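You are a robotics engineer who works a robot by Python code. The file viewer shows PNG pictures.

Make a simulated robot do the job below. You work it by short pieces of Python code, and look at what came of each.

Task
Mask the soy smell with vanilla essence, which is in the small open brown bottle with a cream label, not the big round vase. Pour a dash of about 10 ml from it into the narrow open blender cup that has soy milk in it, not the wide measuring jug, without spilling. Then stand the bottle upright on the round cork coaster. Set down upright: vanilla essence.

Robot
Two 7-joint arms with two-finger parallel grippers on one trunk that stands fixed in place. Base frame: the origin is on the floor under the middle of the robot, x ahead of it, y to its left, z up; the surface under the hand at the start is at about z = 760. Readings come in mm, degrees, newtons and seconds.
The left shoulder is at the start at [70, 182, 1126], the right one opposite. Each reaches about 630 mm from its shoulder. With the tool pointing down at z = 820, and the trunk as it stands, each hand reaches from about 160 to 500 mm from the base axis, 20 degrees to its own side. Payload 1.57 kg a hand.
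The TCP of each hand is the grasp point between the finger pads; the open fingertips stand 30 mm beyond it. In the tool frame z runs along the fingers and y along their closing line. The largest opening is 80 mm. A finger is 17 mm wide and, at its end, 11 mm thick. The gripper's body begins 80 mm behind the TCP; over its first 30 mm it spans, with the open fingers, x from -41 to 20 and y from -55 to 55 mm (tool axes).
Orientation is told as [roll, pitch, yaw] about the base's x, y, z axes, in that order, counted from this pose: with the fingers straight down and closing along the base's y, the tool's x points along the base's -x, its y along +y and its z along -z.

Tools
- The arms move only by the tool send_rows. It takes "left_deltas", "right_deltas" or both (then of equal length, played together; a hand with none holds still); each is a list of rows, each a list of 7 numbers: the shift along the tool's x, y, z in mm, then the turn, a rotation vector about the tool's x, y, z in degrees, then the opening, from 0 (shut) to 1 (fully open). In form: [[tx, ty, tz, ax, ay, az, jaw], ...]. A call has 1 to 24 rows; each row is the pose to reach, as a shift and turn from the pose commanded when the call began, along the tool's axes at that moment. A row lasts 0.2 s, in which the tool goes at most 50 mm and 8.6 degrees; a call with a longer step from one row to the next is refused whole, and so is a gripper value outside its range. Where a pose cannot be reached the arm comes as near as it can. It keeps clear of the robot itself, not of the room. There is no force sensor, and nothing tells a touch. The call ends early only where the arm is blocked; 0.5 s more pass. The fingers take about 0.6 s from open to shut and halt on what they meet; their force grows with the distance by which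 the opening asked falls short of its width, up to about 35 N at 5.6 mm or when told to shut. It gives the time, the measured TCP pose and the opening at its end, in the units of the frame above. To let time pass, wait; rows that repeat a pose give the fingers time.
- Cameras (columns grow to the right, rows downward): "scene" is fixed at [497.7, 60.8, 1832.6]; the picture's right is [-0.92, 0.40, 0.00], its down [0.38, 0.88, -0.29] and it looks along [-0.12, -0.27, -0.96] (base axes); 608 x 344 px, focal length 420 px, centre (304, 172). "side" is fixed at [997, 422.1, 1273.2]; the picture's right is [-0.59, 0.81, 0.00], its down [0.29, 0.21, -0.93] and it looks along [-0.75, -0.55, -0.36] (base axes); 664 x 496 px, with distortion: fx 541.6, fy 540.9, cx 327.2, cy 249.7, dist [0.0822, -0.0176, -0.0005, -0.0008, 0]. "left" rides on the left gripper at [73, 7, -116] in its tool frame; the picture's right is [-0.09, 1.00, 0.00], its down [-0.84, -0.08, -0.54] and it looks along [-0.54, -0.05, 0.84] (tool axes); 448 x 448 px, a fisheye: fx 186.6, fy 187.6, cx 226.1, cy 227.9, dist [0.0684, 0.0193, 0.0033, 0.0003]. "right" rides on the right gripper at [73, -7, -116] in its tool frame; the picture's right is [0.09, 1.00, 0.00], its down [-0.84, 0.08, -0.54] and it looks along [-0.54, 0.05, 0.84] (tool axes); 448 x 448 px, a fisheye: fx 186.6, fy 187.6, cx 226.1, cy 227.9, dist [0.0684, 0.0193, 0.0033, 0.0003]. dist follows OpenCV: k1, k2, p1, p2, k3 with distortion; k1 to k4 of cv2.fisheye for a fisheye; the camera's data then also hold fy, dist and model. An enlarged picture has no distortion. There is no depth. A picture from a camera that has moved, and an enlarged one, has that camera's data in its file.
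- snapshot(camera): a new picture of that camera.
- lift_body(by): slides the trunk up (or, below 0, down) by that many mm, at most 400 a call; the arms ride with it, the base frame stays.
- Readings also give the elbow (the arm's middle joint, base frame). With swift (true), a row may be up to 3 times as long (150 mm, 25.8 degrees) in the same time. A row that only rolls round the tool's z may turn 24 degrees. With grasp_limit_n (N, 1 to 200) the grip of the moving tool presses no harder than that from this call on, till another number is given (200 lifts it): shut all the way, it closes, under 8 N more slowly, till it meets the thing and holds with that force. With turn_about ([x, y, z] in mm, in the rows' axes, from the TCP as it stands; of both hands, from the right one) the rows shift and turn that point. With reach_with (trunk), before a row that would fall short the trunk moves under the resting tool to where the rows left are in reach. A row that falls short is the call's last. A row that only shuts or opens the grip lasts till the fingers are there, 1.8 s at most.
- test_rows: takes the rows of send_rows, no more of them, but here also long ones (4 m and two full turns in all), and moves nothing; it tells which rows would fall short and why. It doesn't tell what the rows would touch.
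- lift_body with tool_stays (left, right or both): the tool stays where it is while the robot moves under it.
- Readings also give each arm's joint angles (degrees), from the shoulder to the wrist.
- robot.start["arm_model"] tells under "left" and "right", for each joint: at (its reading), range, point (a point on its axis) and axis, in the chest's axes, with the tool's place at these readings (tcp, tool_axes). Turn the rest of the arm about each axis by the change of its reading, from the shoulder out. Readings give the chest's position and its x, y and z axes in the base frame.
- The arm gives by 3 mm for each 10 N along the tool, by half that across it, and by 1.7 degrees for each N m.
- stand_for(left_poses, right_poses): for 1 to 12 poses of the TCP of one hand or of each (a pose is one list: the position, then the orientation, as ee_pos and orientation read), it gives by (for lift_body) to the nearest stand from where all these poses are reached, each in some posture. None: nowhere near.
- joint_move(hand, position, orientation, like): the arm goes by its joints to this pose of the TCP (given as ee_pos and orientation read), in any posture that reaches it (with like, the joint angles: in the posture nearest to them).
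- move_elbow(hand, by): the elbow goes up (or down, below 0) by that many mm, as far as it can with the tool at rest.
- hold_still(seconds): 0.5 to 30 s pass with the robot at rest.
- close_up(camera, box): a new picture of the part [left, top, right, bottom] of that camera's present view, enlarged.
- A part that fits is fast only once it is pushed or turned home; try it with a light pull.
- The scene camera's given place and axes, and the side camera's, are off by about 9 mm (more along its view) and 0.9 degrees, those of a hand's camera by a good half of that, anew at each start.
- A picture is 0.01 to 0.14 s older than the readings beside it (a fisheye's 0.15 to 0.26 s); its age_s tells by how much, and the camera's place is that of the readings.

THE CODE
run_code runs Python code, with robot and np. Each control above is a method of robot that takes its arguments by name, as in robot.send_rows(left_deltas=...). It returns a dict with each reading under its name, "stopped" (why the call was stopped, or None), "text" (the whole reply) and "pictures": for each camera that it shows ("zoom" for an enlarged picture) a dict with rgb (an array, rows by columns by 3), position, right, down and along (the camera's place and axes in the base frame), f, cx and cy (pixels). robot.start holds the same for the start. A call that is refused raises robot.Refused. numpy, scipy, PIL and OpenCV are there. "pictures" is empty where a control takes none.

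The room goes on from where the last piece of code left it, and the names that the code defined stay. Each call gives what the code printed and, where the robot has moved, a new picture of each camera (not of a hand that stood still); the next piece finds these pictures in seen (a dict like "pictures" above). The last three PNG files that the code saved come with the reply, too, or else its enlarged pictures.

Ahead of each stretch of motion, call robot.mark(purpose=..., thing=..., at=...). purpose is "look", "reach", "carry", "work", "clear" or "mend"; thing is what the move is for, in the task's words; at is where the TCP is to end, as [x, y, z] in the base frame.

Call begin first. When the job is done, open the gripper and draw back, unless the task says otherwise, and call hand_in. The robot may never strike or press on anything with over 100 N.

Request:
begin()

```text
The code runs in /workdir/runs/start0.
clock: 0.0
left_ee_pos: [338.2, 279.7, 1113.0]
left_orientation: [0.0, 0.0, 0.0]
left_finger_gap: 80.1
left_joint angles: [-23.3, 132.9, 40.7, 82.9, 128.1, -102.4, 21.0]
left_elbow: [146.8, 330.1, 1268.5]
right_ee_pos: [261.0, -315.6, 1177.7]
right_orientation: [-0.1, 0.1, 0.0]
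right_finger_gap: 79.9
right_joint angles: [3.3, 136.5, 20.2, 80.6, 136.9, -113.9, 8.5]
right_elbow: [82.5, -329.1, 1290.5]
trunk travel left (down, up): [-764.0, 176.0]
chest position: [1.2, 1.3, 1126.9]
chest axes: [[1.0, 0.0002, -0.0017], [-0.0002, 1.0, 0.0001], [0.0017, -0.0001, 1.0]]
at 0 s; pictures: scene, right, left, side
```

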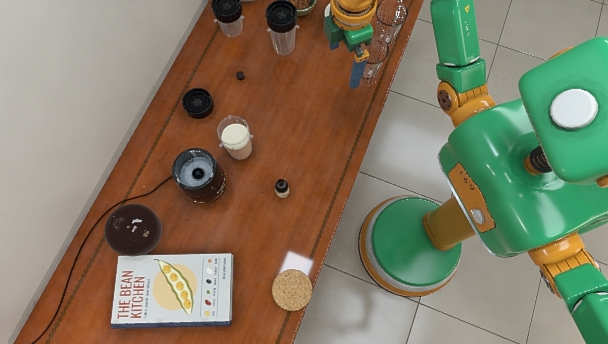

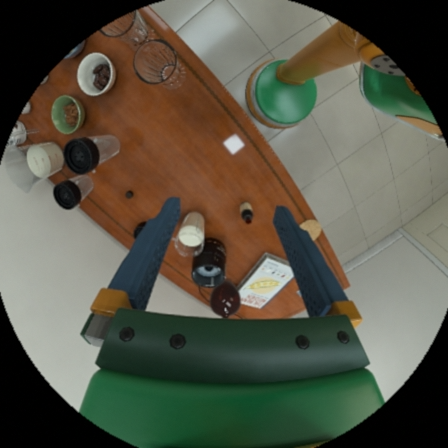

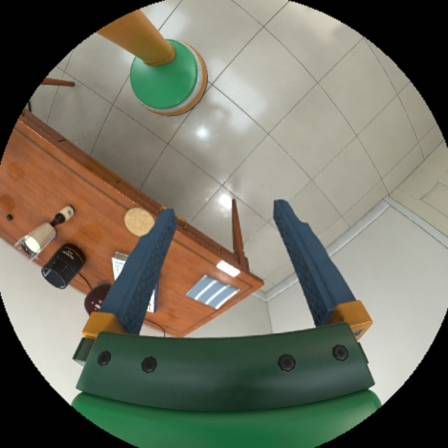

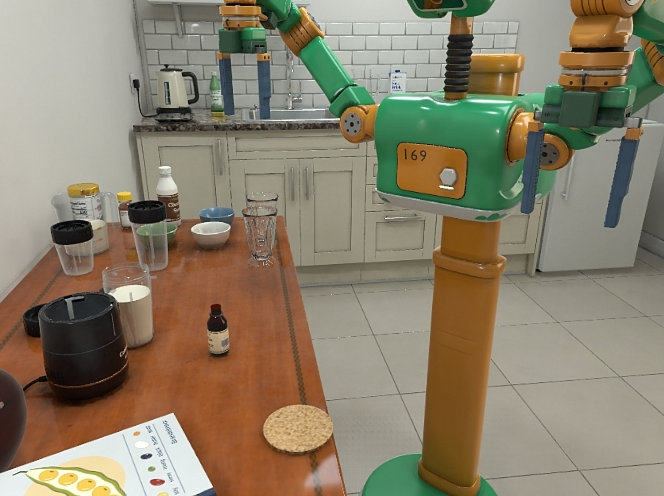

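```python
import numpy as np, cv2
from PIL import Image
print(robot.start.keys())
print(robot.start["arm_model"])
for k,p in robot.start["pictures"].items():
    print(k,{a:b for a,b in p.items() if a!='rgb'})
z1=robot.close_up(camera="side",box=[177,290,257,370])
z2=robot.close_up(camera="side",box=[80,250,180,360])
z3=robot.close_up(camera="scene",box=[252,160,312,220])
print(z1['text'])
```

```text
dict_keys(['stopped', 'text', 'clock', 'left_ee_pos', 'left_orientation', 'left_finger_gap', 'left_joint angles', 'left_elbow', 'right_ee_pos', 'right_orientation', 'right_finger_gap', 'right_joint angles', 'right_elbow', 'trunk travel left (down, up)', 'chest position', 'chest axes', 'pictures', 'arm_model'])
{'left': {'at': [-23.25, 132.92, 40.71, 82.9, 128.11, -102.41, 21.03], 'range': [[-66.0, 170.0], [-23.0, 147.0], [-147.0, 147.0], [2.0, 144.0], [-164.0, 164.0], [-115.0, 115.0], [-172.0, 172.0]], 'point': [[68.1, 129.9, -0.1], [68.1, 182.2, -0.1], [85.6, 230.2, 40.9], [146.3, 332.2, 139.8], [208.6, 327.1, 167.3], [333.5, 279.1, 197.1], [333.7, 279.1, 142.1]], 'axis': [[0.0, -1.0, 0.0001], [0.9195, 0.0, -0.3932], [-0.2677, -0.7324, -0.626], [0.3814, 0.5161, -0.7669], [-0.9111, 0.3501, -0.2174], [-0.3584, -0.9336, -0.0018], [-0.003, -0.0007, 1.0]], 'slides': [False, False, False, False, False, False, False], 'tcp': [334.1, 279.3, -12.9], 'tool_axes': [[-1.0, -0.0004, -0.003], [-0.0004, 1.0, 0.0007], [0.003, 0.0007, -1.0]]}, 'right': {'at': [3.31, 136.5, 20.21, 80.63, 136.88, -113.89, 8.5], 'range': [[-66.0, 170.0], [-23.0, 147.0], [-147.0, 147.0], [2.0, 144.0], [-164.0, 164.0], [-115.0, 115.0], [-172.0, 172.0]], 'point': [[68.1, -129.6, -0.1], [68.1, -181.9, -0.1], [65.2, -227.0, 47.4], [79.3, -326.6, 164.7], [133.2, -334.0, 205.9], [257.1, -315.5, 261.7], [257.2, -315.5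, 206.7]], 'axis': [[0.0, -1.0, 0.0001], [-0.9982, 0.0, -0.0595], [-0.0432, -0.6883, 0.7242], [-0.3832, 0.6808, 0.6242], [0.9033, 0.1352, 0.4072], [0.1479, -0.989, 0.0002], [0.0024, 0.0002, -1.0]], 'slides': [False, False, False, False, False, False, False], 'tcp': [257.6, -315.4, 51.7], 'tool_axes': [[-1.0, -0.0001, -0.0024], [-0.0001, 1.0, 0.0002], [0.0024, 0.0002, -1.0]]}}
scene {'position': array([ 497.7,   60.8, 1832.6]), 'right': array([-0.9167,  0.3996,  0.    ]), 'down': array([ 0.382 ,  0.8764, -0.2931]), 'along': array([-0.1171, -0.2687, -0.9561]), 'f': 420.3, 'cx': 304.0, 'cy': 172.0, 'age_s': 0.086}
right {'position': array([ 190.8, -324.3, 1293.1]), 'right': array([-0.0924,  0.9957,  0.0014]), 'down': array([0.8372, 0.0768, 0.5415]), 'along': array([ 0.5391,  0.0513, -0.8406]), 'f': 186.6, 'cx': 226.1, 'cy': 227.9, 'fy': 187.6, 'dist': array([0.0684, 0.0193, 0.0033, 0.0003]), 'model': 'fisheye', 'age_s': 0.216}
left {'position': array([ 264.4,  285.5, 1228.9]), 'right': array([ 9.200e-02,  9.958e-01, -1.000e-04]), 'down': array([ 0.837 , -0.0773,  0.5418]), 'along': array([ 0.5395, -0.0498, -0.8406]), 'f': 186.6, 'cx': 226.1, 'cy': 227.9, 'fy': 187.6, 'dist': array([0.0684, 0.0193, 0.0033, 0.0003]), 'model': 'fisheye', 'age_s': 0.198}
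side {'position': array([ 997. ,  422.1, 1273.2]), 'right': array([-0.5923,  0.8057,  0.    ]), 'down': array([ 0.2877,  0.2115, -0.9341]), 'along': array([-0.7526, -0.5533, -0.357 ]), 'f': 541.6, 'cx': 327.2, 'cy': 249.7, 'fy': 540.9, 'dist': array([ 0.0822, -0.0176, -0.0005, -0.0008,  0.    ]), 'model': 'radial', 'age_s': 0.099}
6.25 times; it has an f, cx and cy of its own
at 0 s; pictures: 002_zoom.png, 003_zoom.png, 004_zoom.png
```

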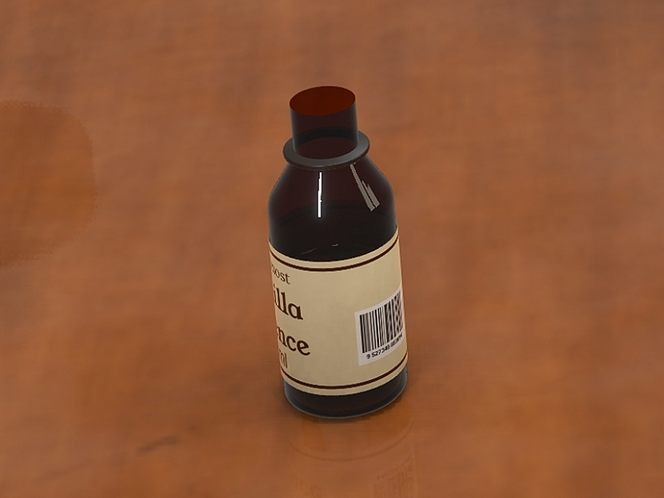

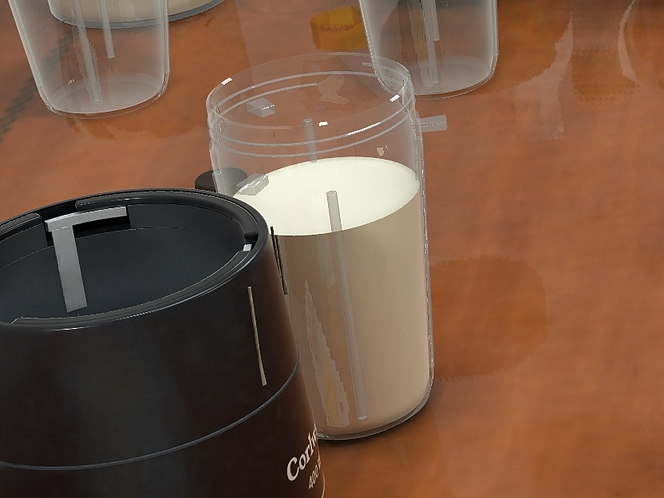

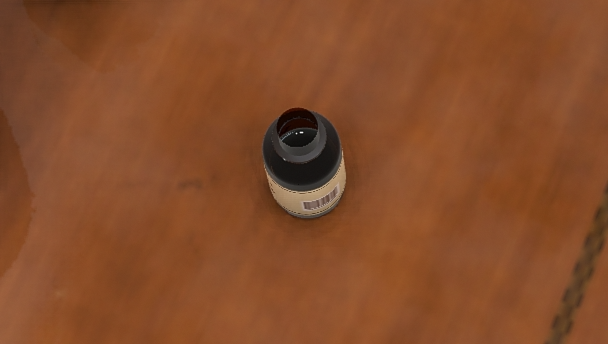

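```python
z4=robot.close_up(camera="scene",box=[200,105,270,175])
z5=robot.close_up(camera="right",box=[210,175,285,250])
z6=robot.close_up(camera="left",box=[15,185,90,260])
for z in (z1,z2,z3,z4,z5,z6):
    print({a:b for a,b in z['pictures']['zoom'].items() if a!='rgb'}, z['pictures']['zoom']['rgb'].shape)
```

```text
{'position': array([ 997. ,  422.1, 1273.2]), 'right': array([-0.5923,  0.8057,  0.    ]), 'down': array([ 0.2877,  0.2115, -0.9341]), 'along': array([-0.7526, -0.5533, -0.357 ]), 'f': 3384.4, 'cx': 1016.1, 'cy': -250.9, 'age_s': 0.099} (498, 664, 3)
{'position': array([ 997. ,  422.1, 1273.2]), 'right': array([-0.5923,  0.8057,  0.    ]), 'down': array([ 0.2877,  0.2115, -0.9341]), 'along': array([-0.7526, -0.5533, -0.357 ]), 'f': 2471.4, 'cx': 1219.2, 'cy': -1.5, 'age_s': 0.099} (498, 664, 3)
{'position': array([ 497.7,   60.8, 1832.6]), 'right': array([-0.9167,  0.3996,  0.    ]), 'down': array([ 0.382 ,  0.8764, -0.2931]), 'along': array([-0.1171, -0.2687, -0.9561]), 'f': 2409.8, 'cx': 430.1, 'cy': 68.8, 'age_s': 0.086} (344, 608, 3)
{'position': array([ 497.7,   60.8, 1832.6]), 'right': array([-0.9167,  0.3996,  0.    ]), 'down': array([ 0.382 ,  0.8764, -0.2931]), 'along': array([-0.1171, -0.2687, -0.9561]), 'f': 2065.6, 'cx': 643.1, 'cy': 329.3, 'age_s': 0.086} (344, 608, 3)
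{'position': array([ 190.8, -324.3, 1293.1]), 'right': array([-0.0924,  0.9957,  0.0014]), 'down': array([0.8372, 0.0768, 0.5415]), 'along': array([ 0.5391,  0.0513, -0.8406]), 'f': 1067.8, 'cx': 94.4, 'cy': 317.0, 'age_s': 0.216} (448, 448, 3)
{'position': array([ 264.4,  285.5, 1228.9]), 'right': array([ 9.200e-02,  9.958e-01, -1.000e-04]), 'down': array([ 0.837 , -0.0773,  0.5418]), 'along': array([ 0.5395, -0.0498, -0.8406]), 'f': 527.6, 'cx': 894.2, 'cy': 247.2, 'age_s': 0.198} (448, 448, 3)
at 0 s; pictures: 005_zoom.png, 006_zoom.png, 007_zoom.png
```

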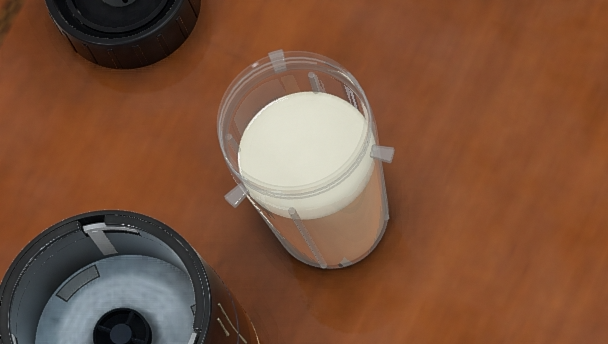

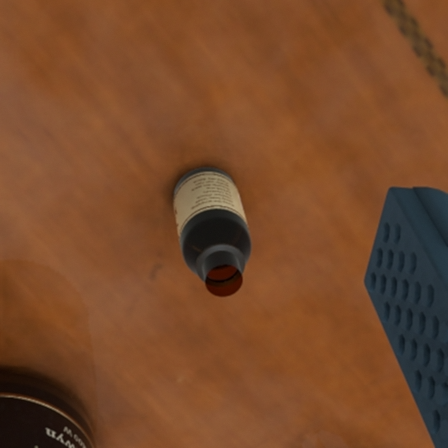

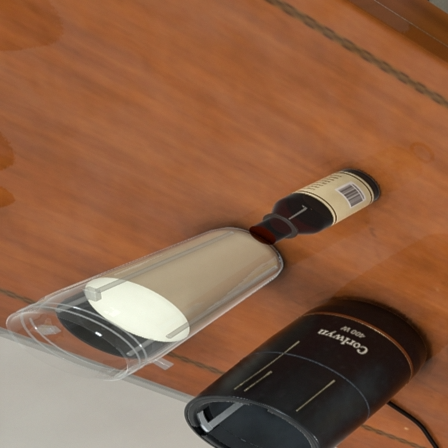

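```python
def Z(z): return z['pictures']['zoom']
def ray(p,u,v):
    m=p.get('model')
    fy=p.get('fy',p['f'])
    if m=='fisheye':
        K=np.array([[p['f'],0,p['cx']],[0,fy,p['cy']],[0,0,1.]])
        xy=cv2.fisheye.undistortPoints(np.array([[[u,v]]],float),K,np.array(p['dist'],float))[0,0]
    elif m=='radial':
        K=np.array([[p['f'],0,p['cx']],[0,fy,p['cy']],[0,0,1.]])
        xy=cv2.undistortPoints(np.array([[[u,v]]],float),K,np.array(p['dist'],float))[0,0]
    else:
        xy=((u-p['cx'])/p['f'],(v-p['cy'])/fy)
    d=p['right']*xy[0]+p['down']*xy[1]+p['along']
    return np.array(p['position'],float),d/np.linalg.norm(d)
def tri(rs,w=None):
    A=np.zeros((3,3));b=np.zeros(3)
    for i,(o,d) in enumerate(rs):
        M=(np.eye(3)-np.outer(d,d))*(1 if w is None else w[i]);A+=M;b+=M@o
    x=np.linalg.solve(A,b)
    return x,[np.round((np.eye(3)-np.outer(d,d))@(o-x),1) for o,d in rs]
def atz(r,z):
    o,d=r;return o+d*(z-o[2])/d[2]
def proj(p,X):
    X=np.atleast_2d(X)-p['position']
    c=np.stack([X@p['right'],X@p['down'],X@p['along']],1)
    m=p.get('model');fy=p.get('fy',p['f'])
    K=np.array([[p['f'],0,p['cx']],[0,fy,p['cy']],[0,0,1.]])
    if m=='fisheye':
        r=np.hypot(c[:,0],c[:,1]);th=np.arctan2(r,c[:,2]);k=p['dist']
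        td=th*(1+k[0]*th**2+k[1]*th**4+k[2]*th**6+k[3]*th**8)
        return np.stack([p['cx']+p['f']*td*c[:,0]/r,p['cy']+fy*td*c[:,1]/r],1)
    if m=='radial':
        return cv2.projectPoints(c,np.zeros(3),np.zeros(3),K,np.array(p['dist'],float))[0][:,0]
    return np.stack([p['cx']+p['f']*c[:,0]/c[:,2],p['cy']+fy*c[:,1]/c[:,2]],1)
mouth=[ray(Z(z1),322.5,101),ray(Z(z3),297.5,127.5),ray(Z(z5),224,281),ray(Z(z6),262,236)]
print(tri(mouth)); print(tri(mouth[:2])); print(tri(mouth[2:]))
print('base side',atz(ray(Z(z1),346,392),760),'base scene',atz(ray(Z(z3),309,187),760), atz(ray(Z(z5),203,192),760))
S=robot.start['pictures']
print('coaster',tri([ray(S['scene'],292,290),ray(S['side'],298,427),ray(S['left'],139,221)]))
print('cup rim',tri([ray(Z(z2),309,88),ray(Z(z4),294,118)]))
print('milk',tri([ray(Z(z2),325,196),ray(Z(z4),306,155),ray(Z(z6),139,310)]))
z7=robot.close_up(camera="right",box=[160,195,230,265])
z8=robot.close_up(camera="side",box=[250,385,350,465])
z9=robot.close_up(camera="side",box=[30,150,290,345])
```

```text
(array([ 440.03846477, -227.61532339,  859.41314499]), [array([-0.1,  4.6, -6.9]), array([-0.5, 15.1, -4.2]), array([  3.3, -11. ,  -0.3]), array([-2.7, -8.7, 11.4])])
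(array([ 442.02674843, -215.16214068,  855.41786407]), [array([ 2.5, -2.6,  0.6]), array([-2.5,  2.6, -0.6])])
(array([ 438.49835459, -240.32558376,  867.89128614]), [array([-0.2,  0. , -0.1]), array([ 0.2, -0. ,  0.1])])
base side [ 439.40390694 -223.81487049  760.        ] base scene [ 439.90091794 -210.85895714  760.        ] [ 445.42023712 -239.61675846  760.        ]
coaster (array([512.17125495,  15.06302453, 771.15239572]), [array([ 2.2, 10.9, -0.3]), array([ 3.3,  2.2, -4.9]), array([ -5.5, -13.1,   5.3])])
cup rim (array([ 499.68835447, -369.53514999,  903.55136409]), [array([ 3.2, -2.6,  1.2]), array([-3.2,  2.6, -1.2])])
milk (array([ 497.90341939, -370.46141009,  869.21063264]), [array([ 6.2,  0.7, -8.8]), array([ 0.1,  7.9, -3.4]), array([-6.3, -8.6, 12.3])])
at 0 s; pictures: 008_zoom.png, 009_zoom.png, 010_zoom.png
```

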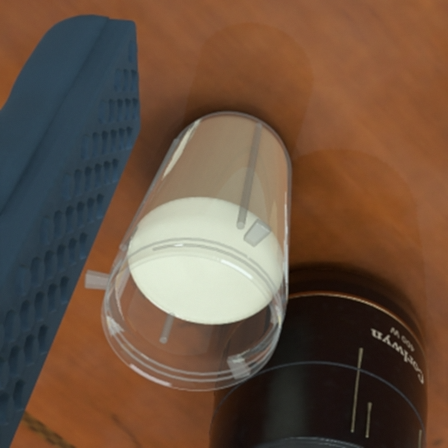

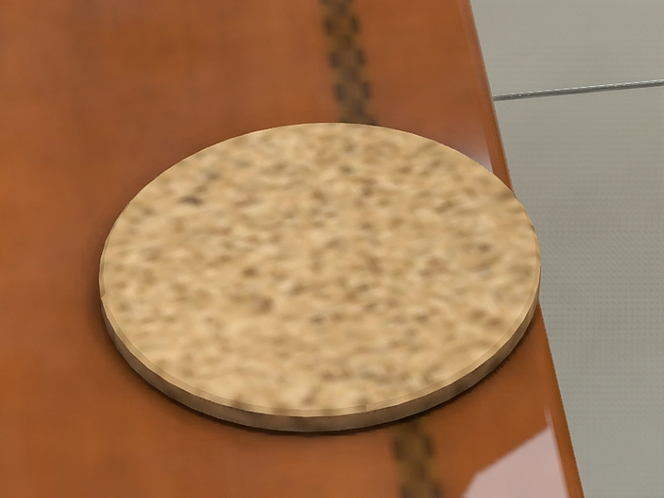

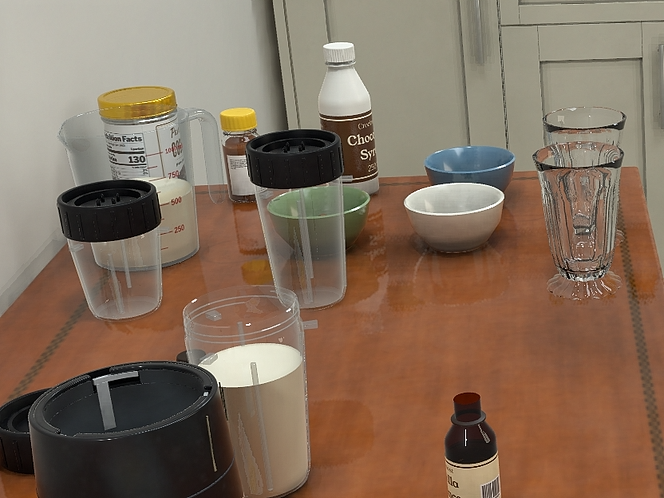

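```python
def enh(rgb,box=None,s=3,g=0.5,gain=1.0):
    a=rgb if box is None else rgb[box[1]:box[3],box[0]:box[2]]
    a=cv2.resize(np.ascontiguousarray(a),None,fx=s,fy=s,interpolation=cv2.INTER_CUBIC).astype(float)/255
    return (np.clip(a*gain,0,1)**g*255).astype(np.uint8)
acc=[Z(robot.close_up(camera="side",box=[177,290,257,370]))['rgb'].astype(float) for i in range(4)]
print(np.abs(acc[0]-acc[1]).mean())
b1=np.mean(acc,0).astype(np.uint8)
Image.fromarray(enh(b1,[240,70,440,430],3,0.6,3)).save('a.png')
Image.fromarray(enh(Z(z3)['rgb'],[245,95,365,235],6,0.6,2.5)).save('b.png')
Image.fromarray(enh(Z(z5)['rgb'],[155,155,275,305],6,0.6,2.5)).save('c.png')
```

```text
0.803764253802358
at 0 s; pictures: a.png, b.png, c.png
```

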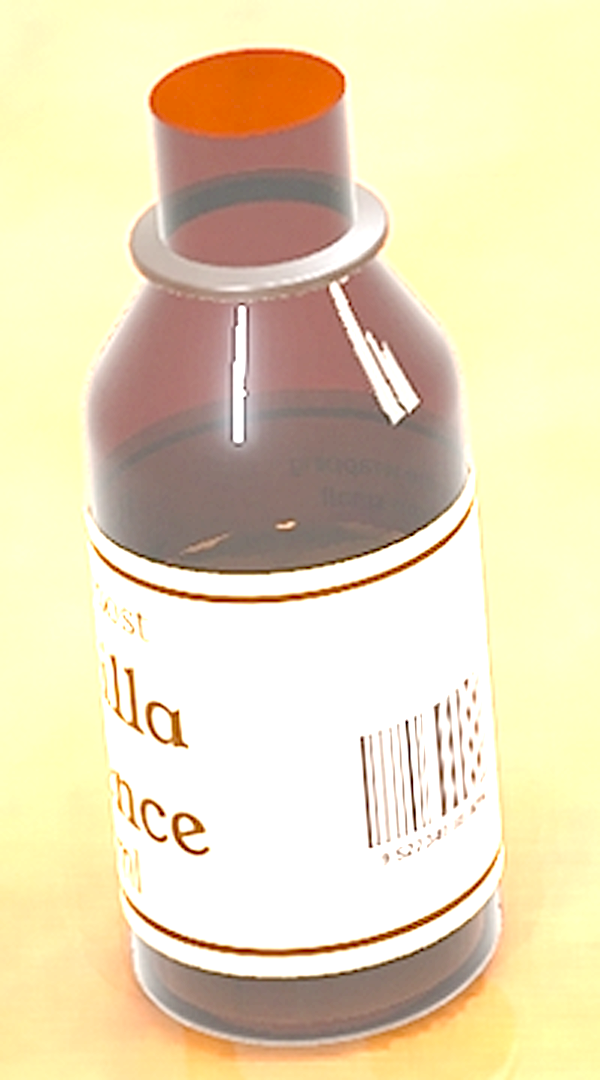

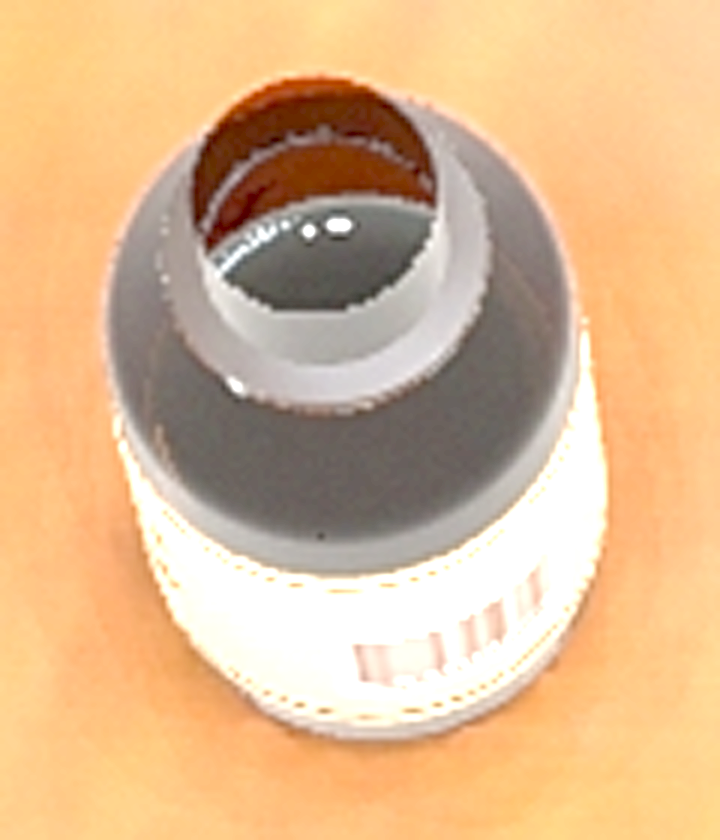

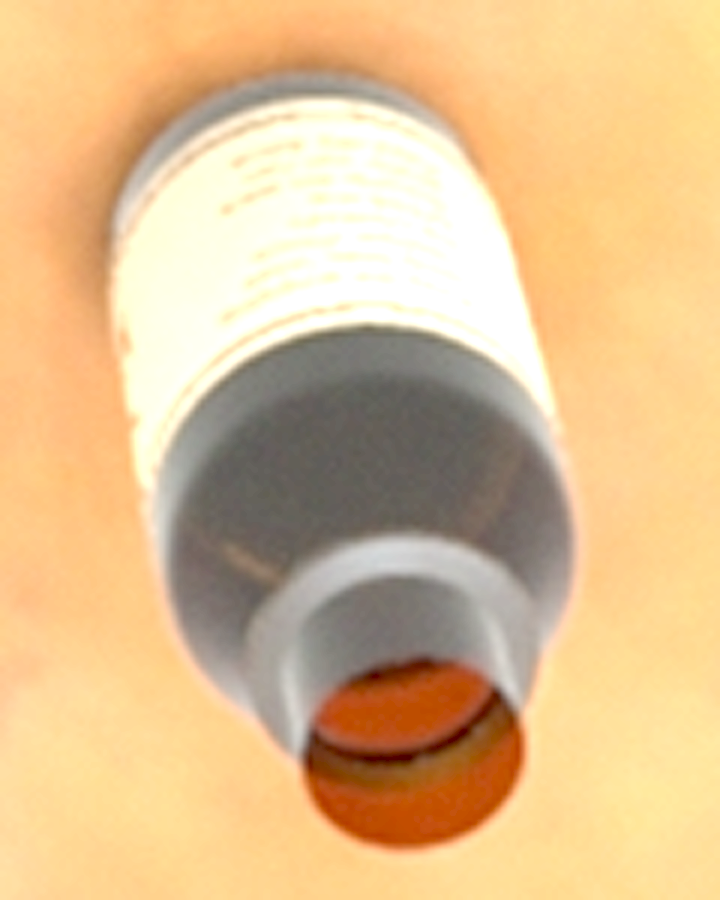

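```python
f1=robot.close_up(camera="side",box=[200,45,300,128])
f2=robot.close_up(camera="side",box=[510,130,650,235])
f3=robot.close_up(camera="scene",box=[310,30,410,95])
```

```text
at 0 s; pictures: 015_zoom.png, 016_zoom.png, 017_zoom.png
```

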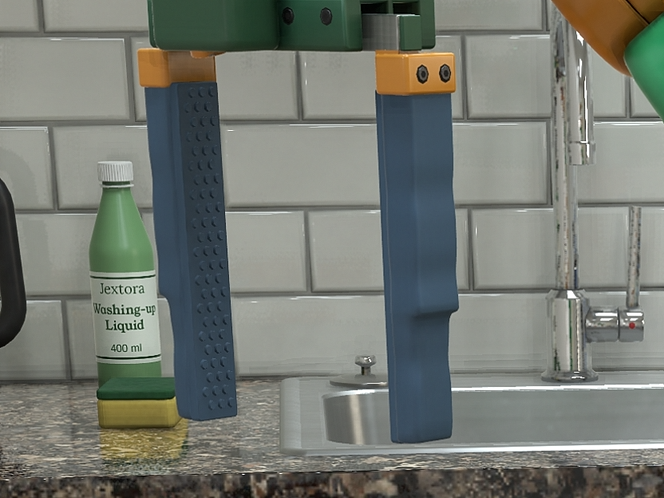

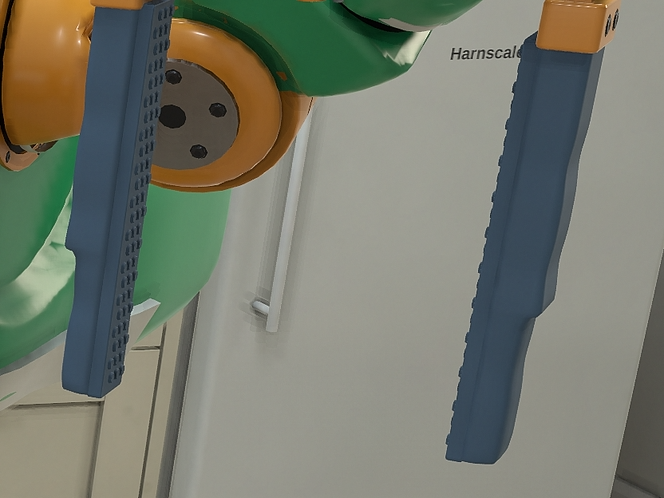

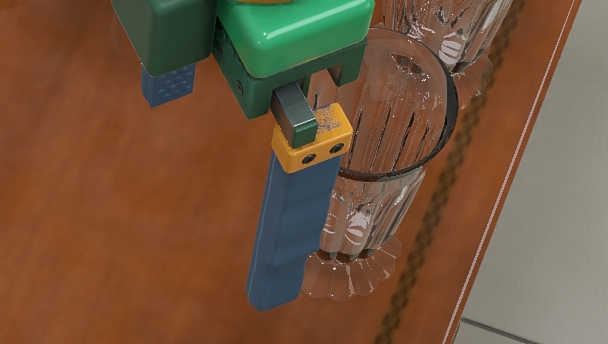

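```python
from scipy.spatial.transform import Rotation as Rot
R0=np.diag([-1.,1,-1])
def Rof(o): return Rot.from_euler('xyz',o,degrees=True).as_matrix()@R0
def oof(R): return Rot.from_matrix(R@R0.T).as_euler('xyz',degrees=True)
st=robot.start
for nm,z,h in (('f1',f1,'right'),('f2',f2,'left'),('f3',f3,'right')):
    P=np.array(st[h+'_ee_pos']);R=Rof(st[h+'_orientation'])
    for s in (-1,1):
        pts=np.array([[x,s*y,30] for x in(-8.5,8.5) for y in (40,51)])
        print(nm,s,np.round(proj(Z(z),P+pts@R.T)).tolist())
f4=robot.close_up(camera="right",box=[150,170,310,260])
f5=robot.close_up(camera="left",box=[145,170,305,260])
for nm,z,h in (('f4',f4,'right'),('f5',f5,'left')):
    P=np.array(st[h+'_ee_pos']);R=Rof(st[h+'_orientation'])
    for s in (-1,1):
        pts=np.array([[x,s*y,30] for x in(-8.5,8.5) for y in (40,51)])
        print(nm,s,np.round(proj(Z(z),P+pts@R.T)).tolist())
f6=robot.close_up(camera="scene",box=[255,255,330,325])
```

```text
f1 -1 [[166.0, 406.0], [142.0, 403.0], [206.0, 400.0], [181.0, 398.0]]
f1 1 [[355.0, 426.0], [382.0, 429.0], [394.0, 420.0], [421.0, 423.0]]
f2 -1 [[84.0, 377.0], [41.0, 370.0], [105.0, 362.0], [62.0, 355.0]]
f2 1 [[423.0, 435.0], [474.0, 443.0], [439.0, 417.0], [488.0, 426.0]]
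f3 -1 [[128.0, 47.0], [115.0, 22.0], [171.0, 30.0], [158.0, 6.0]]
f3 1 [[223.0, 229.0], [237.0, 255.0], [267.0, 212.0], [281.0, 238.0]]
f4 -1 [[97.0, 215.0], [64.0, 213.0], [95.0, 168.0], [60.0, 165.0]]
f4 1 [[330.0, 234.0], [362.0, 237.0], [342.0, 189.0], [375.0, 192.0]]
f5 -1 [[118.0, 242.0], [87.0, 244.0], [107.0, 198.0], [75.0, 200.0]]
f5 1 [[349.0, 223.0], [382.0, 221.0], [351.0, 177.0], [386.0, 174.0]]
at 0 s; pictures: 018_zoom.png, 019_zoom.png, 020_zoom.png
```

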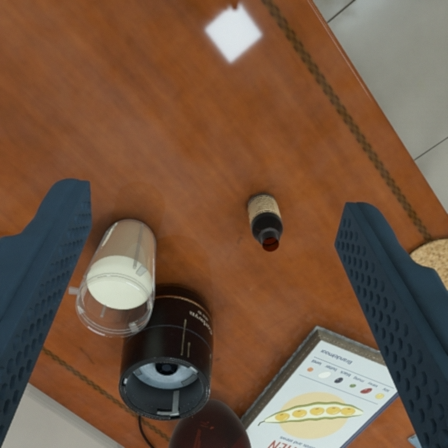

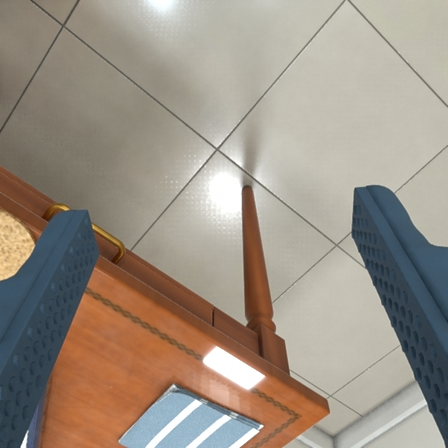

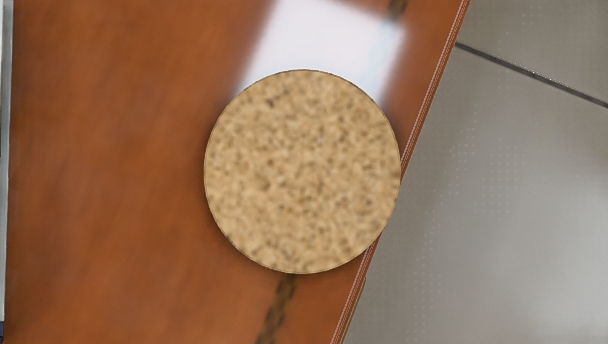

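```python
from scipy.optimize import least_squares
cams=['scene','side','right','left']
def corr(p,c):
    # c: 6 numbers in the camera's own axes
    A=np.stack([p['right'],p['down'],p['along']],1)
    U,_,Vt=np.linalg.svd(A);A=U@Vt
    A2=A@Rot.from_rotvec(np.radians(c[3:])).as_matrix()
    q=dict(p);q['position']=np.array(p['position'])+A@c[:3];q['right'],q['down'],q['along']=A2.T
    return q
def tp(h,pt,s=st): return np.array(s[h+'_ee_pos'])+Rof(s[h+'_orientation'])@np.array(pt,float)
fixed=[]  # cam, pic, X, uv, sigma px
def addf(cam,z,h,L,sg,s=st):
    for pt,uv in L: fixed.append((cam,Z(z),tp(h,pt,s),np.array(uv,float),sg))
addf('side',f1,'right',[((-8.5,-40,30),(195,421)),((8.5,-40,30),(237,416)),((-8.5,40,30),(390,441)),((8.5,51,30),(453,438))],3)
addf('side',f2,'left',[((-8.5,-40,30),(102,397)),((8.5,-40,30),(121,383)),((-8.5,40,30),(446,459)),((-8.5,51,30),(495,464))],4)
addf('scene',f3,'right',[((-8.5,-40,30),(150,108)),((8.5,-40,30),(192,93)),((-8.5,51,30),(259,312)),((8.5,51,30),(300,297))],3)
addf('right',f4,'right',[((-8.5,-40,30),(92,226)),((8.5,-40,30),(89,181)),((-8.5,40,30),(335,243)),((8.5,40,30),(346,202))],3)
addf('left',f5,'left',[((-8.5,-40,30),(99,253)),((8.5,-40,30),(88,210)),((-8.5,40,30),(352,232)),((8.5,40,30),(355,186))],3)
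free={'mouth':[('side',Z(z1),(322.5,101),1.5),('scene',Z(z3),(297.5,127.5),1.5),('right',Z(z5),(224,280.5),1),('left',Z(z6),(262,236),1.5)],
 'milk':[('side',Z(z2),(325,196),3),('scene',Z(z4),(306,155),2),('right',Z(z7),(206,260),2),('left',Z(z6),(141,310),3)],
 'coaster':[('side',Z(z8),(320,264),3),('scene',Z(f6),(302.5,171),1.5),('left',S['left'],(139.5,221.5),1)],
 'tabA':[('side',Z(z2),(434,124),3),('scene',Z(z4),(277,61),2),('right',Z(z7),(97,280),2)],
 'tabB':[('side',Z(z2),(260,107),3),('scene',Z(z4),(277,61),200)],
 'book':[('side',S['side'],(172.5,412.5),1),('scene',S['scene'],(232,253.5),1),('right',Z(f4),(317,327),2)]}
del free['tabA'],free['tabB']
def BA(fixed,free,extra=None,verbose=True):
    names=list(free)
    X0=[tri([ray(p,*uv) for c,p,uv,s in free[n]])[0] for n in names]
    def un(x): return {c:x[6*i:6*i+6] for i,c in enumerate(cams)},{n:x[24+3*i:27+3*i] for i,n in enumerate(names)}
    def res(x):
        C,X=un(x);r=[]
        for c in cams:
            k=1 if c in('scene','side') else .55
            r+=list(C[c]/(np.array([5,5,8,.55,.55,.55])*k))
        for c,p,P,uv,s in fixed: r+=list((proj(corr(p,C[c]),P)[0]-uv)/s)
        for n in names:
            for c,p,uv,s in free[n]: r+=list((proj(corr(p,C[c]),X[n])[0]-uv)/s)
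        if extra: r+=list(extra(C,X))
        return np.array(r)
    o=least_squares(res,np.r_[np.zeros(24),np.ravel(X0)],loss='soft_l1',f_scale=2)
    C,X=un(o.x);sd=np.sqrt(np.diag(np.linalg.inv(o.jac.T@o.jac)));_,SX=un(sd)
    if verbose:
        for c in cams: print(c,np.round(C[c],2))
        for n in names: print(n,np.round(X[n],1),np.round(SX[n],1))
        print(np.round(o.fun[24:],1))
    return C,X
C,X=BA(fixed,free)
```

```text
scene [-1.99 -4.63 -9.72  0.92 -0.37 -0.44]
side [-1.3  -5.69 -4.08 -0.1  -0.41 -0.08]
right [-0.51 -3.52  4.15  0.28  0.3   0.08]
left [ 2.08 -4.16 12.84  0.14  0.16  0.22]
mouth [ 439.9 -236.5  852.2] [1.2 1.3 1.1]
milk [ 500.5 -393.3  855.3] [1.3 1.7 1.5]
coaster [512.3   5.6 761.5] [2.  1.8 2. ]
book [ 614.8 -137.6  784.5] [2.4 2.9 2.9]
[ 1.2  0.1  0.3 -0.1 -1.2  0.4 -0.2  0.3  0.6 -0.   1.2 -0.4 -0.6 -0.6
 -0.2  0.4  0.2 -0.2  0.5 -0.5 -0.7  0.4  0.2 -0.3  0.2  0.5  0.5 -0.6
 -0.9  1.  -0.5 -0.5  0.8  0.6  0.2 -0.8 -0.3  0.7 -0.4 -0.6 -0.5 -0.5
 -0.6  0.5  0.4 -0.6  0.1 -0.6  0.2  0.1  0.   0.  -0.1  0.  -0.   0.3
 -0.4  0.1  0.5  0.1 -0.1  0.5  0.8  0.8  0.2 -2.1 -0.2  3.6]
at 0 s; pictures: none, as the robot has not moved
```

```python
def circ(c,r,z,n=360):
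    t=np.linspace(0,2*np.pi,n,endpoint=False);return np.stack([c[0]+r*np.cos(t),c[1]+r*np.sin(t),np.full(n,z)],1)
def cdist(p,c,r,z,uv):
    q=proj(p,circ(c,r,z,1440));uv=np.array(uv,float)
    d=np.linalg.norm(q[None]-uv[:,None],axis=2);i=d.argmin(1)
    t=q[(i+1)%1440]-q[i-1];t/=np.linalg.norm(t,axis=1)[:,None]
    e=uv-q[i];return t[:,0]*e[:,1]-t[:,1]*e[:,0]
def fitring(p,c,uv,r0,z0,fixr=False):
    if fixr:
        o=least_squares(lambda x:cdist(p,c,r0,x[0],uv),[z0]);return r0,round(o.x[0],1),np.round(o.fun,1)
    o=least_squares(lambda x:cdist(p,c,x[0],x[1],uv),[r0,z0]);return np.round(o.x,1),np.round(o.fun,1)
pS=corr(Z(z1),C['side']);cb=atz(ray(pS,322.5,101),852.2)[:2];print(cb)
A=lambda L:[(240+(u+.5)/3-.5,70+(v+.5)/3-.5) for u,v in L]
print('mouth',fitring(pS,cb,A([(150,101),(345,85),(250,49),(245,137)]),9,852))
print('collar',fitring(pS,cb,A([(131,248),(389,222),(250,295)]),12,837))
print('labeltop',fitring(pS,cb,A([(88,500),(250,573),(400,548),(470,480),(280,391)]),18,810))
print('labelbot',fitring(pS,cb,A([(125,915),(280,978),(420,950),(503,870)]),18,770))
print('bottom',fitring(pS,cb,A([(133,975),(300,1045),(440,1012),(503,930)]),18,760))
print('liq',fitring(pS,cb,A([(287,522),(200,543),(370,527)]),17,800,True))
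pC=corr(Z(z3),C['scene']);cb2=atz(ray(pC,297.5,127.5),852.2)[:2]
B=lambda L:[(245+(u+.5)/6-.5,95+(v+.5)/6-.5) for u,v in L]
print('liq scene',fitring(pC,cb2,B([(330,196),(250,220),(215,250),(420,204)]),17,800,True))
print('mouth scene',fitring(pC,cb2,B([(192,195),(440,195),(320,75),(310,313)]),9,852))
# silhouette
for (u,v) in A([(148,290),(125,320),(105,350),(92,380),(86,410),(87,450),(380,262),(410,295),(440,330),(458,365),(465,400),(468,450),(154,125),(158,200),(350,110),(355,190)]):
    o,d=ray(pS,u,v);dd=d[:2];t=(cb-o[:2])@dd/(dd@dd);P=o+t*d
    print(np.round([np.linalg.norm(P[:2]-cb),P[2]],1),end=' ')
print()
# cup
views=[(corr(Z(z2),C['side']),[(207,102),(410,76),(320,52),(260,62),(300,124)]),(corr(Z(z4),C['scene']),[(218,122),(371,115),(295,51),(292,187)]),(corr(Z(z7),C['right']),[(102,325),(190,390),(283,320),(190,254)])]
o=least_squares(lambda x:np.concatenate([cdist(p,x[:2],x[2],x[3],uv) for p,uv in views]),[500,-393,37,895]);print('rim',o.x,np.round(o.fun,1))
views=[(corr(Z(z2),C['side']),[(420,182),(340,157),(300,235),(380,218)]),(corr(Z(z4),C['scene']),[(239,158),(305,92),(305,219),(374,150)]),(corr(Z(z7),C['right']),[(129,250),(200,197),(215,324),(284,272)])]
o=least_squares(lambda x:np.concatenate([cdist(p,x[:2],x[2],x[3],uv) for p,uv in views]),[500,-393,35,855]);print('milk',o.x,np.round(o.fun,1))
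views=[(corr(Z(z8),C['side']),[(100,275),(541,265),(330,123),(310,416)]),(corr(Z(f6),C['scene']),[(204,172),(401,172),(303,69),(303,273)])]
o=least_squares(lambda x:np.concatenate([cdist(p,x[:2],x[2],x[3],uv) for p,uv in views]),[512,5,50,765]);print('coaster',o.x,np.round(o.fun,1))
print('coaster bottom',fitring(views[0][0],o.x[:2],[(310,431),(200,408),(430,405)],o.x[2],758,True))
pp=corr(S['scene'],C['scene'])
for nm,uv,z in (('edge1',(405,50),760),('edge2',(297,330),760),('blender top',(194,169),890),('vase',(132,230),900),('lid',(198,101),780),('cap',(240,75),770),('glass1',(373,55),890),('tall cup',(281,14),930),('short cup',(227,8),870),('book',(230,324),785)):
    print(nm,np.round(atz(ray(pp,*uv),z)))
```

```text
[ 440.17413183 -235.96308041]
mouth (array([  8.9, 852.4]), array([ 0.1, -0.4,  0.2,  0.3]))
collar (array([ 11.8, 837.5]), array([-0.,  0., -0.]))
labeltop (array([ 17.8, 811.6]), array([-0.2, -1. ,  1.3, -0.2,  0.2]))
labelbot (array([ 17.9, 768.8]), array([ 0.1, -0.1,  0.1, -0.1]))
bottom (array([ 17.5, 761. ]), array([ 0.4, -0.5,  0.5, -0.5]))
liq (17, np.float64(797.7), array([ 0.6,  0.2, -0.7]))
liq scene (17, np.float64(795.8), array([ 0.2,  0.5, -0.3, -0.4]))
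mouth scene (array([  8.9, 853.2]), array([ 0.1, -0.1, -0. ,  0. ]))
[ 10.6 833.2] [ 12.9 830.3] [ 15.  827.5] [ 16.4 824.5] [ 17.2 821.5] [ 17.4 817.3] [ 10.7 833.5] [ 13.2 829.8] [ 15.7 825.9] [ 17.1 822. ] [ 17.5 818.3] [ 17.4 812.9] [  8.7 850.1] [  9.  842.3] [  9.1 849.6] [  8.9 841.3] 
rim [ 500.28035601 -392.15054841   37.5293268   903.09853881] [ 1.9 -2.4 -1.3  0.5 -0.1 -2.   3.3 -0.5 -2.9  0.9 -1.   3.8 -2. ]
milk [ 500.56395334 -392.55364757   35.43736515  856.58901086] [ 0.5  0.1  1.1  0.2 -1.6  0.8 -0.5 -0.6  0.2 -0.6  1.1 -0.1]
coaster [511.69222285   5.45514235  50.01455092 761.9399008 ] [-0.7  1.2  0.7  0.6  1.1 -2.4  0.1 -1.8]
coaster bottom (np.float64(50.01455091755019), np.float64(758.2), array([ 1.8, -1.4, -0.6]))
edge1 [ -62. -501.  760.]
edge2 [538.  96. 760.]
blender top [ 621. -337.  890.]
vase [ 794. -250.  900.]
lid [ 560. -571.  780.]
cap [ 422. -609.  770.]
glass1 [  89. -453.  890.]
tall cup [ 272. -637.  930.]
short cup [ 388. -760.  870.]
book [678.  21. 785.]
at 0 s; pictures: none, as the robot has not moved
```

```python
AM=robot.start['arm_model']['right']
CH=np.array(robot.start['chest position'])
ax=np.array(AM['axis']);ax/=np.linalg.norm(ax,axis=1)[:,None];pt=np.array(AM['point']);q0=np.array(AM['at']);rng=np.array(AM['range'])
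CA=np.array(robot.start['chest axes']).T
def fk(q,dz=0):
    R=np.eye(3);t=np.zeros(3);J=[]
    for i in range(7):
        J.append(R@pt[i]+t)
        Ri=Rot.from_rotvec(ax[i]*np.radians(q[i]-q0[i])).as_matrix()
        t=t+R@(pt[i]-Ri@pt[i]);R=R@Ri
    P=R@np.array(AM['tcp'])+t;Rt=R@np.array(AM['tool_axes']).T
    o=CH+[0,0,dz]
    return CA@P+o,CA@Rt,np.array(J)@CA.T+o
print(fk(q0)[0])
def ik(P,R,qi,dz=0,w=0.02):
    def r(q):
        p,Rq,_=fk(q,dz)
        return np.r_[p-P,np.degrees(Rot.from_matrix(Rq@R.T).as_rotvec())*3,w*(q-qi)]
    o=least_squares(r,np.clip(qi,rng[:,0]+2.1,rng[:,1]-2.1),bounds=(rng[:,0]+2,rng[:,1]-2))
    return o.x,np.linalg.norm(o.fun[:6])
def Rside(psi,al):
    p,a=np.radians([psi,al]);h=np.array([np.cos(p),np.sin(p),0]);u=np.array([0,0,1.])
    z=np.cos(a)*h-np.sin(a)*u;x=np.sin(a)*h+np.cos(a)*u
    return np.stack([x,np.cross(z,x),z],1)
def rv(v,deg): return Rot.from_rotvec(np.array(v,float)/np.linalg.norm(v)*np.radians(deg)).as_matrix()
def hd(psi): return np.array([np.cos(np.radians(psi)),np.sin(np.radians(psi)),0])
# retained volume against tilt
def prof(s,wall):  # s: height over the bottle's bottom
    return np.interp(s,[0,58,62,65,68,71,74,77,93],[17.5,17.5,17.1,16.3,14.9,12.8,10.5,8.9,8.9])-wall
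def vol_grid(wall,floor):
    g=np.arange(-17.5,17.5,.25)+.125;s=np.arange(floor,93,.25)+.125
    Sg,G=np.meshgrid(s,g,indexing='ij');r=prof(Sg,wall)
    return Sg,G,2*np.sqrt(np.clip(r*r-G*G,0,None))*.0625/1000
def kept(th,wall=.5,floor=1,head=0):
    Sg,G,W=vol_grid(wall,floor);t=np.radians(th)
    h=(Sg-93)*np.cos(t)+(G+(8.9-wall))*np.sin(t)
    return (W*np.clip((head-h)/.25+.5,0,1)).sum()
for wall,floor in((0,0),(.5,1),(1.5,2.5)):
    Sg,G,W=vol_grid(wall,floor);print(wall,'full',W.sum().round(1),'V0',W[Sg<37.3].sum().round(1),[(th,round(kept(th,wall,floor),1)) for th in range(72,92,2)])
pp=corr(S['scene'],C['scene']);ps=corr(S['side'],C['side'])
print('blender',tri([ray(pp,194,169),ray(ps,79,307)]))
```

```text
[ 258.95097 -314.05365 1178.13054]
0 full 72.5 V0 35.8 [(72, np.float64(54.7)), (74, np.float64(51.2)), (76, np.float64(46.8)), (78, np.float64(41.9)), (80, np.float64(36.9)), (82, np.float64(31.8)), (84, np.float64(26.7)), (86, np.float64(21.8)), (88, np.float64(17.0)), (90, np.float64(12.5))]
0.5 full 67.1 V0 32.9 [(72, np.float64(51.8)), (74, np.float64(48.6)), (76, np.float64(44.6)), (78, np.float64(40.1)), (80, np.float64(35.4)), (82, np.float64(30.5)), (84, np.float64(25.7)), (86, np.float64(21.0)), (88, np.float64(16.4)), (90, np.float64(12.1))]
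1.5 full 57.6 V0 28.0 [(72, np.float64(46.5)), (74, np.float64(44.0)), (76, np.float64(40.7)), (78, np.float64(36.8)), (80, np.float64(32.6)), (82, np.float64(28.3)), (84, np.float64(23.9)), (86, np.float64(19.6)), (88, np.float64(15.4)), (90, np.float64(11.4))]
blender (array([ 620.16306777, -335.58497296,  895.17846921]), [array([-0.3,  0.2, -0.1]), array([ 0.3, -0.2,  0.1])])
at 0 s; pictures: none, as the robot has not moved
```

```python
from scipy.spatial.transform import Slerp
BOT=np.array([440,-236.5,797.]);CUP=np.array([500.5,-392.5,903.]);COA=np.array([511.7,5.5,763.])
Pst=np.array(st['right_ee_pos']);Rst=Rof(st['right_orientation'])
def track(poses,q,dz=0):
    out=[]
    for P,R in poses:
        q,e=ik(P,R,q,dz,w=0.05);out.append((q,e))
    return out
def interp(P0,R0_,P1,R1,n):
    sl=Slerp([0,1],Rot.from_matrix([R0_,R1]));return [(P0+(P1-P0)*s,sl(s).as_matrix()) for s in np.linspace(0,1,n+1)[1:]]
def appr(s,psi,al):
    # yaw about vertical and pitch blended
    return Rside(180+(psi-180)*s if False else psi,al)
def pourpose(psi,al,th,phi=None,lipback=10,liph=25):
    phi=psi-90 if phi is None else phi
    d=hd(phi);axis=np.cross([0,0,1],d);Rr=rv(axis,th)
    lip=CUP-lipback*d+[0,0,liph]
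    return lip-Rr@(np.array([0,0,55.5])+8.9*d),Rr@Rside(psi,al)
for al in (15,22):
  for psi in (-10,10,30):
    Rg=Rside(psi,al);pre=BOT-110*Rg[:,2]
    for sgn in (1,-1):
        # pitch up and roll about tool z
        path=[]
        for s in np.linspace(0,1,21)[1:]:
            Rb=Rside(psi*s,90+(al-90)*s)  # camera on top/far
            path.append((Pst+(pre-Pst)*s,Rb@rv([0,0,1],sgn*180*(1-s))))
        t=track(path,q0);qg=t[-1][0]
        print(al,psi,sgn,'pre',np.round(qg),round(max(e for _,e in t),1))
        if max(e for _,e in t)<3:
            t=track(interp(pre,Rg,BOT,Rg,3),qg);qg=t[-1][0];print('   grasp',np.round(qg),round(t[-1][1],1),np.round(fk(qg)[2][3]))
            Pp,Rp=pourpose(psi,al,88)
            t=track(interp(BOT,Rg,BOT+[0,0,100],Rg,3)+interp(BOT+[0,0,100],Rg,Pp,Rp,10),qg);qp=t[-1][0];print('   pour',np.round(qp),round(max(e for _,e in t),1),np.round(fk(qp)[2][3]))
            Rc=Rside(psi+25,al)
            t=track(interp(Pp,Rp,BOT+[0,0,100],Rg,10)+interp(BOT+[0,0,100],Rg,COA+[0,0,38],Rc,8),qp);qc=t[-1][0];print('   place',np.round(qc),round(max(e for _,e in t),1),np.round(fk(qc)[2][3]))
```

```text
15 -10 1 pre [ -40.   -8.    6.  118.  -15.   -2. -167.] 55.8
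15 -10 -1 pre [ 119.  145. -145.  136.   63.  -25.  170.] 117.9
15 10 1 pre [ -44.   34.    5.  110.   19.   10. -170.] 23.0
15 10 -1 pre [  57.   69. -141.  110.  108.   74.  147.] 40.9
15 30 1 pre [ -33.   60.   -7.   85.    5.   37. -140.] 24.2
15 30 -1 pre [ 107.  111. -145.  110.  162.  -18.   75.] 62.7
22 -10 1 pre [ -40.    7.   -3.  128.  -34.  -26. -139.] 52.3
22 -10 -1 pre [ 122.  145. -145.  136.   63.  -30.  170.] 104.9
22 10 1 pre [ -46.   36.    9.  120.   23.   -6. -170.] 20.5
22 10 -1 pre [  69.   78. -144.  120.  114.   60.  139.] 28.9
22 30 1 pre [ -42.   71.   -2.   96.   17.   27. -144.] 22.0
22 30 -1 pre [ 107.  107. -145.  111.  162.  -15.   77.] 40.2
at 0 s; pictures: none, as the robot has not moved
```

```python
rs=np.random.default_rng(0)
def sols(P,R,dz=0,n=25):
    out=[]
    for i in range(n):
        qi=np.array([rs.uniform(-50,60),rs.uniform(10,120),rs.uniform(-60,60),90,rs.uniform(-160,160),rs.uniform(-90,90),rs.uniform(-170,170)])
        q,e=ik(P,R,qi,dz,w=0.005)
        if e<1: out.append(q)
    return sorted(out,key=lambda q:q[1])
np.set_printoptions(suppress=True,linewidth=150)
for nm,(P,R) in dict(grasp=(BOT,Rside(10,20)),pour=pourpose(10,20,88),place=(COA+[0,0,38],Rside(35,20))).items():
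    print(nm)
    for q in sols(P,R,0,14): print('  ',np.round(q),np.round(fk(q)[2][3]))
print(robot.stand_for(right_poses=[list(BOT)+list(oof(Rside(10,20))),list(pourpose(10,20,88)[0])+list(oof(pourpose(10,20,88)[1])),list(COA+[0,0,38])+list(oof(Rside(35,20)))])['text'])
```

```text
grasp
   [ -11.   19.    4.   92. -114.   17.  -50.] [  50. -252.  920.]
   [-12.  25.  -3.  92.  60. -11. 142.] [  52. -272.  928.]
   [ -11.   28.   -6.   92. -129.    8.  -25.] [  54. -283.  933.]
   [-11.  31.  -9.  92.  38.  -6. 170.] [  55. -290.  937.]
   [ -10.   33.  -11.   92.   21.   -5. -170.] [  57. -295.  940.]
   [ -10.   33.  -11.   92.   21.   -5. -170.] [  57. -295.  940.]
   [ -10.   33.  -12.   92. -162.    5.   13.] [  58. -296.  940.]
   [ -10.   33.  -12.   92. -162.    5.   13.] [  58. -296.  940.]
   [ -10.   33.  -12.   92. -162.    5.   13.] [  58. -296.  940.]
   [ -10.   36.  -15.   92.  -11.   -5. -135.] [  60. -303.  944.]
   [ -9.  36. -16.  92. 161.   5.  53.] [  61. -305.  946.]
   [ -9.  37. -17.  92. 151.   5.  64.] [  62. -307.  948.]
   [  -9.   38.  -17.   92.  -33.   -6. -112.] [  63. -308.  948.]
   [ -5.  44. -28.  92. 119.  12. 104.] [  74. -326.  962.]
pour
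   [ 28.  23.  46.  54. -96.  80.  -2.] [ 175. -281.  962.]
   [ 17.  44.   2.  54. 136. -56. 168.] [ 137. -333.  984.]
   [ 17.  46.  -2.  54. -39.  55. -13.] [ 135. -337.  988.]
   [ 17.  49.  -8.  54. -30.  53. -17.] [ 134. -344.  995.]
   [ 18.  50. -11.  54. 153. -52. 162.] [ 134. -346.  998.]
   [ 19.  52. -16.  54. -21.  51. -21.] [ 134. -350. 1002.]
   [ 19.  53. -19.  54. 162. -51. 158.] [ 134. -352. 1005.]
   [ 19.  53. -19.  54. 162. -51. 158.] [ 134. -352. 1005.]
   [ 20.  54. -21.  54. -15.  51. -24.] [ 134. -353. 1007.]
   [ 30.  62. -51.  54.  13.  50. -37.] [ 141. -366. 1033.]
   [  34.   63.  -57.   54. -162.  -51.  140.] [ 143. -367. 1037.]
place
   [ 20. -21.  16.  61.  49. -37.  94.] [ 158. -108.  940.]
   [ 19. -16.   7.  61.  53. -33. 100.] [ 157. -122.  934.]
   [ 18. -15.   5.  61.  54. -32. 101.] [ 157. -125.  933.]
   [  18.   -9.   -6.   61. -122.   26.  -71.] [ 158. -143.  930.]
   [ 25.   8. -40.  61.  55.  -9. 145.] [ 179. -196.  937.]
   [  30.   12.  -51.   61.   22.   -5. -170.] [ 190. -209.  945.]
   [  30.   12.  -52.   61. -162.    4.   14.] [ 190. -209.  946.]
   [  31.   13.  -54.   61.    7.   -4. -154.] [ 192. -211.  947.]
   [  31.   13.  -54.   61.    3.   -4. -148.] [ 193. -212.  948.]
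   [ 34.  15. -61.  61. 145.   5.  76.] [ 200. -217.  954.]
   [ 37.  16. -67.  61. -50.  -7. -85.] [ 205. -221.  959.]
by: -200.0
at 0 s; pictures: scene, side
```

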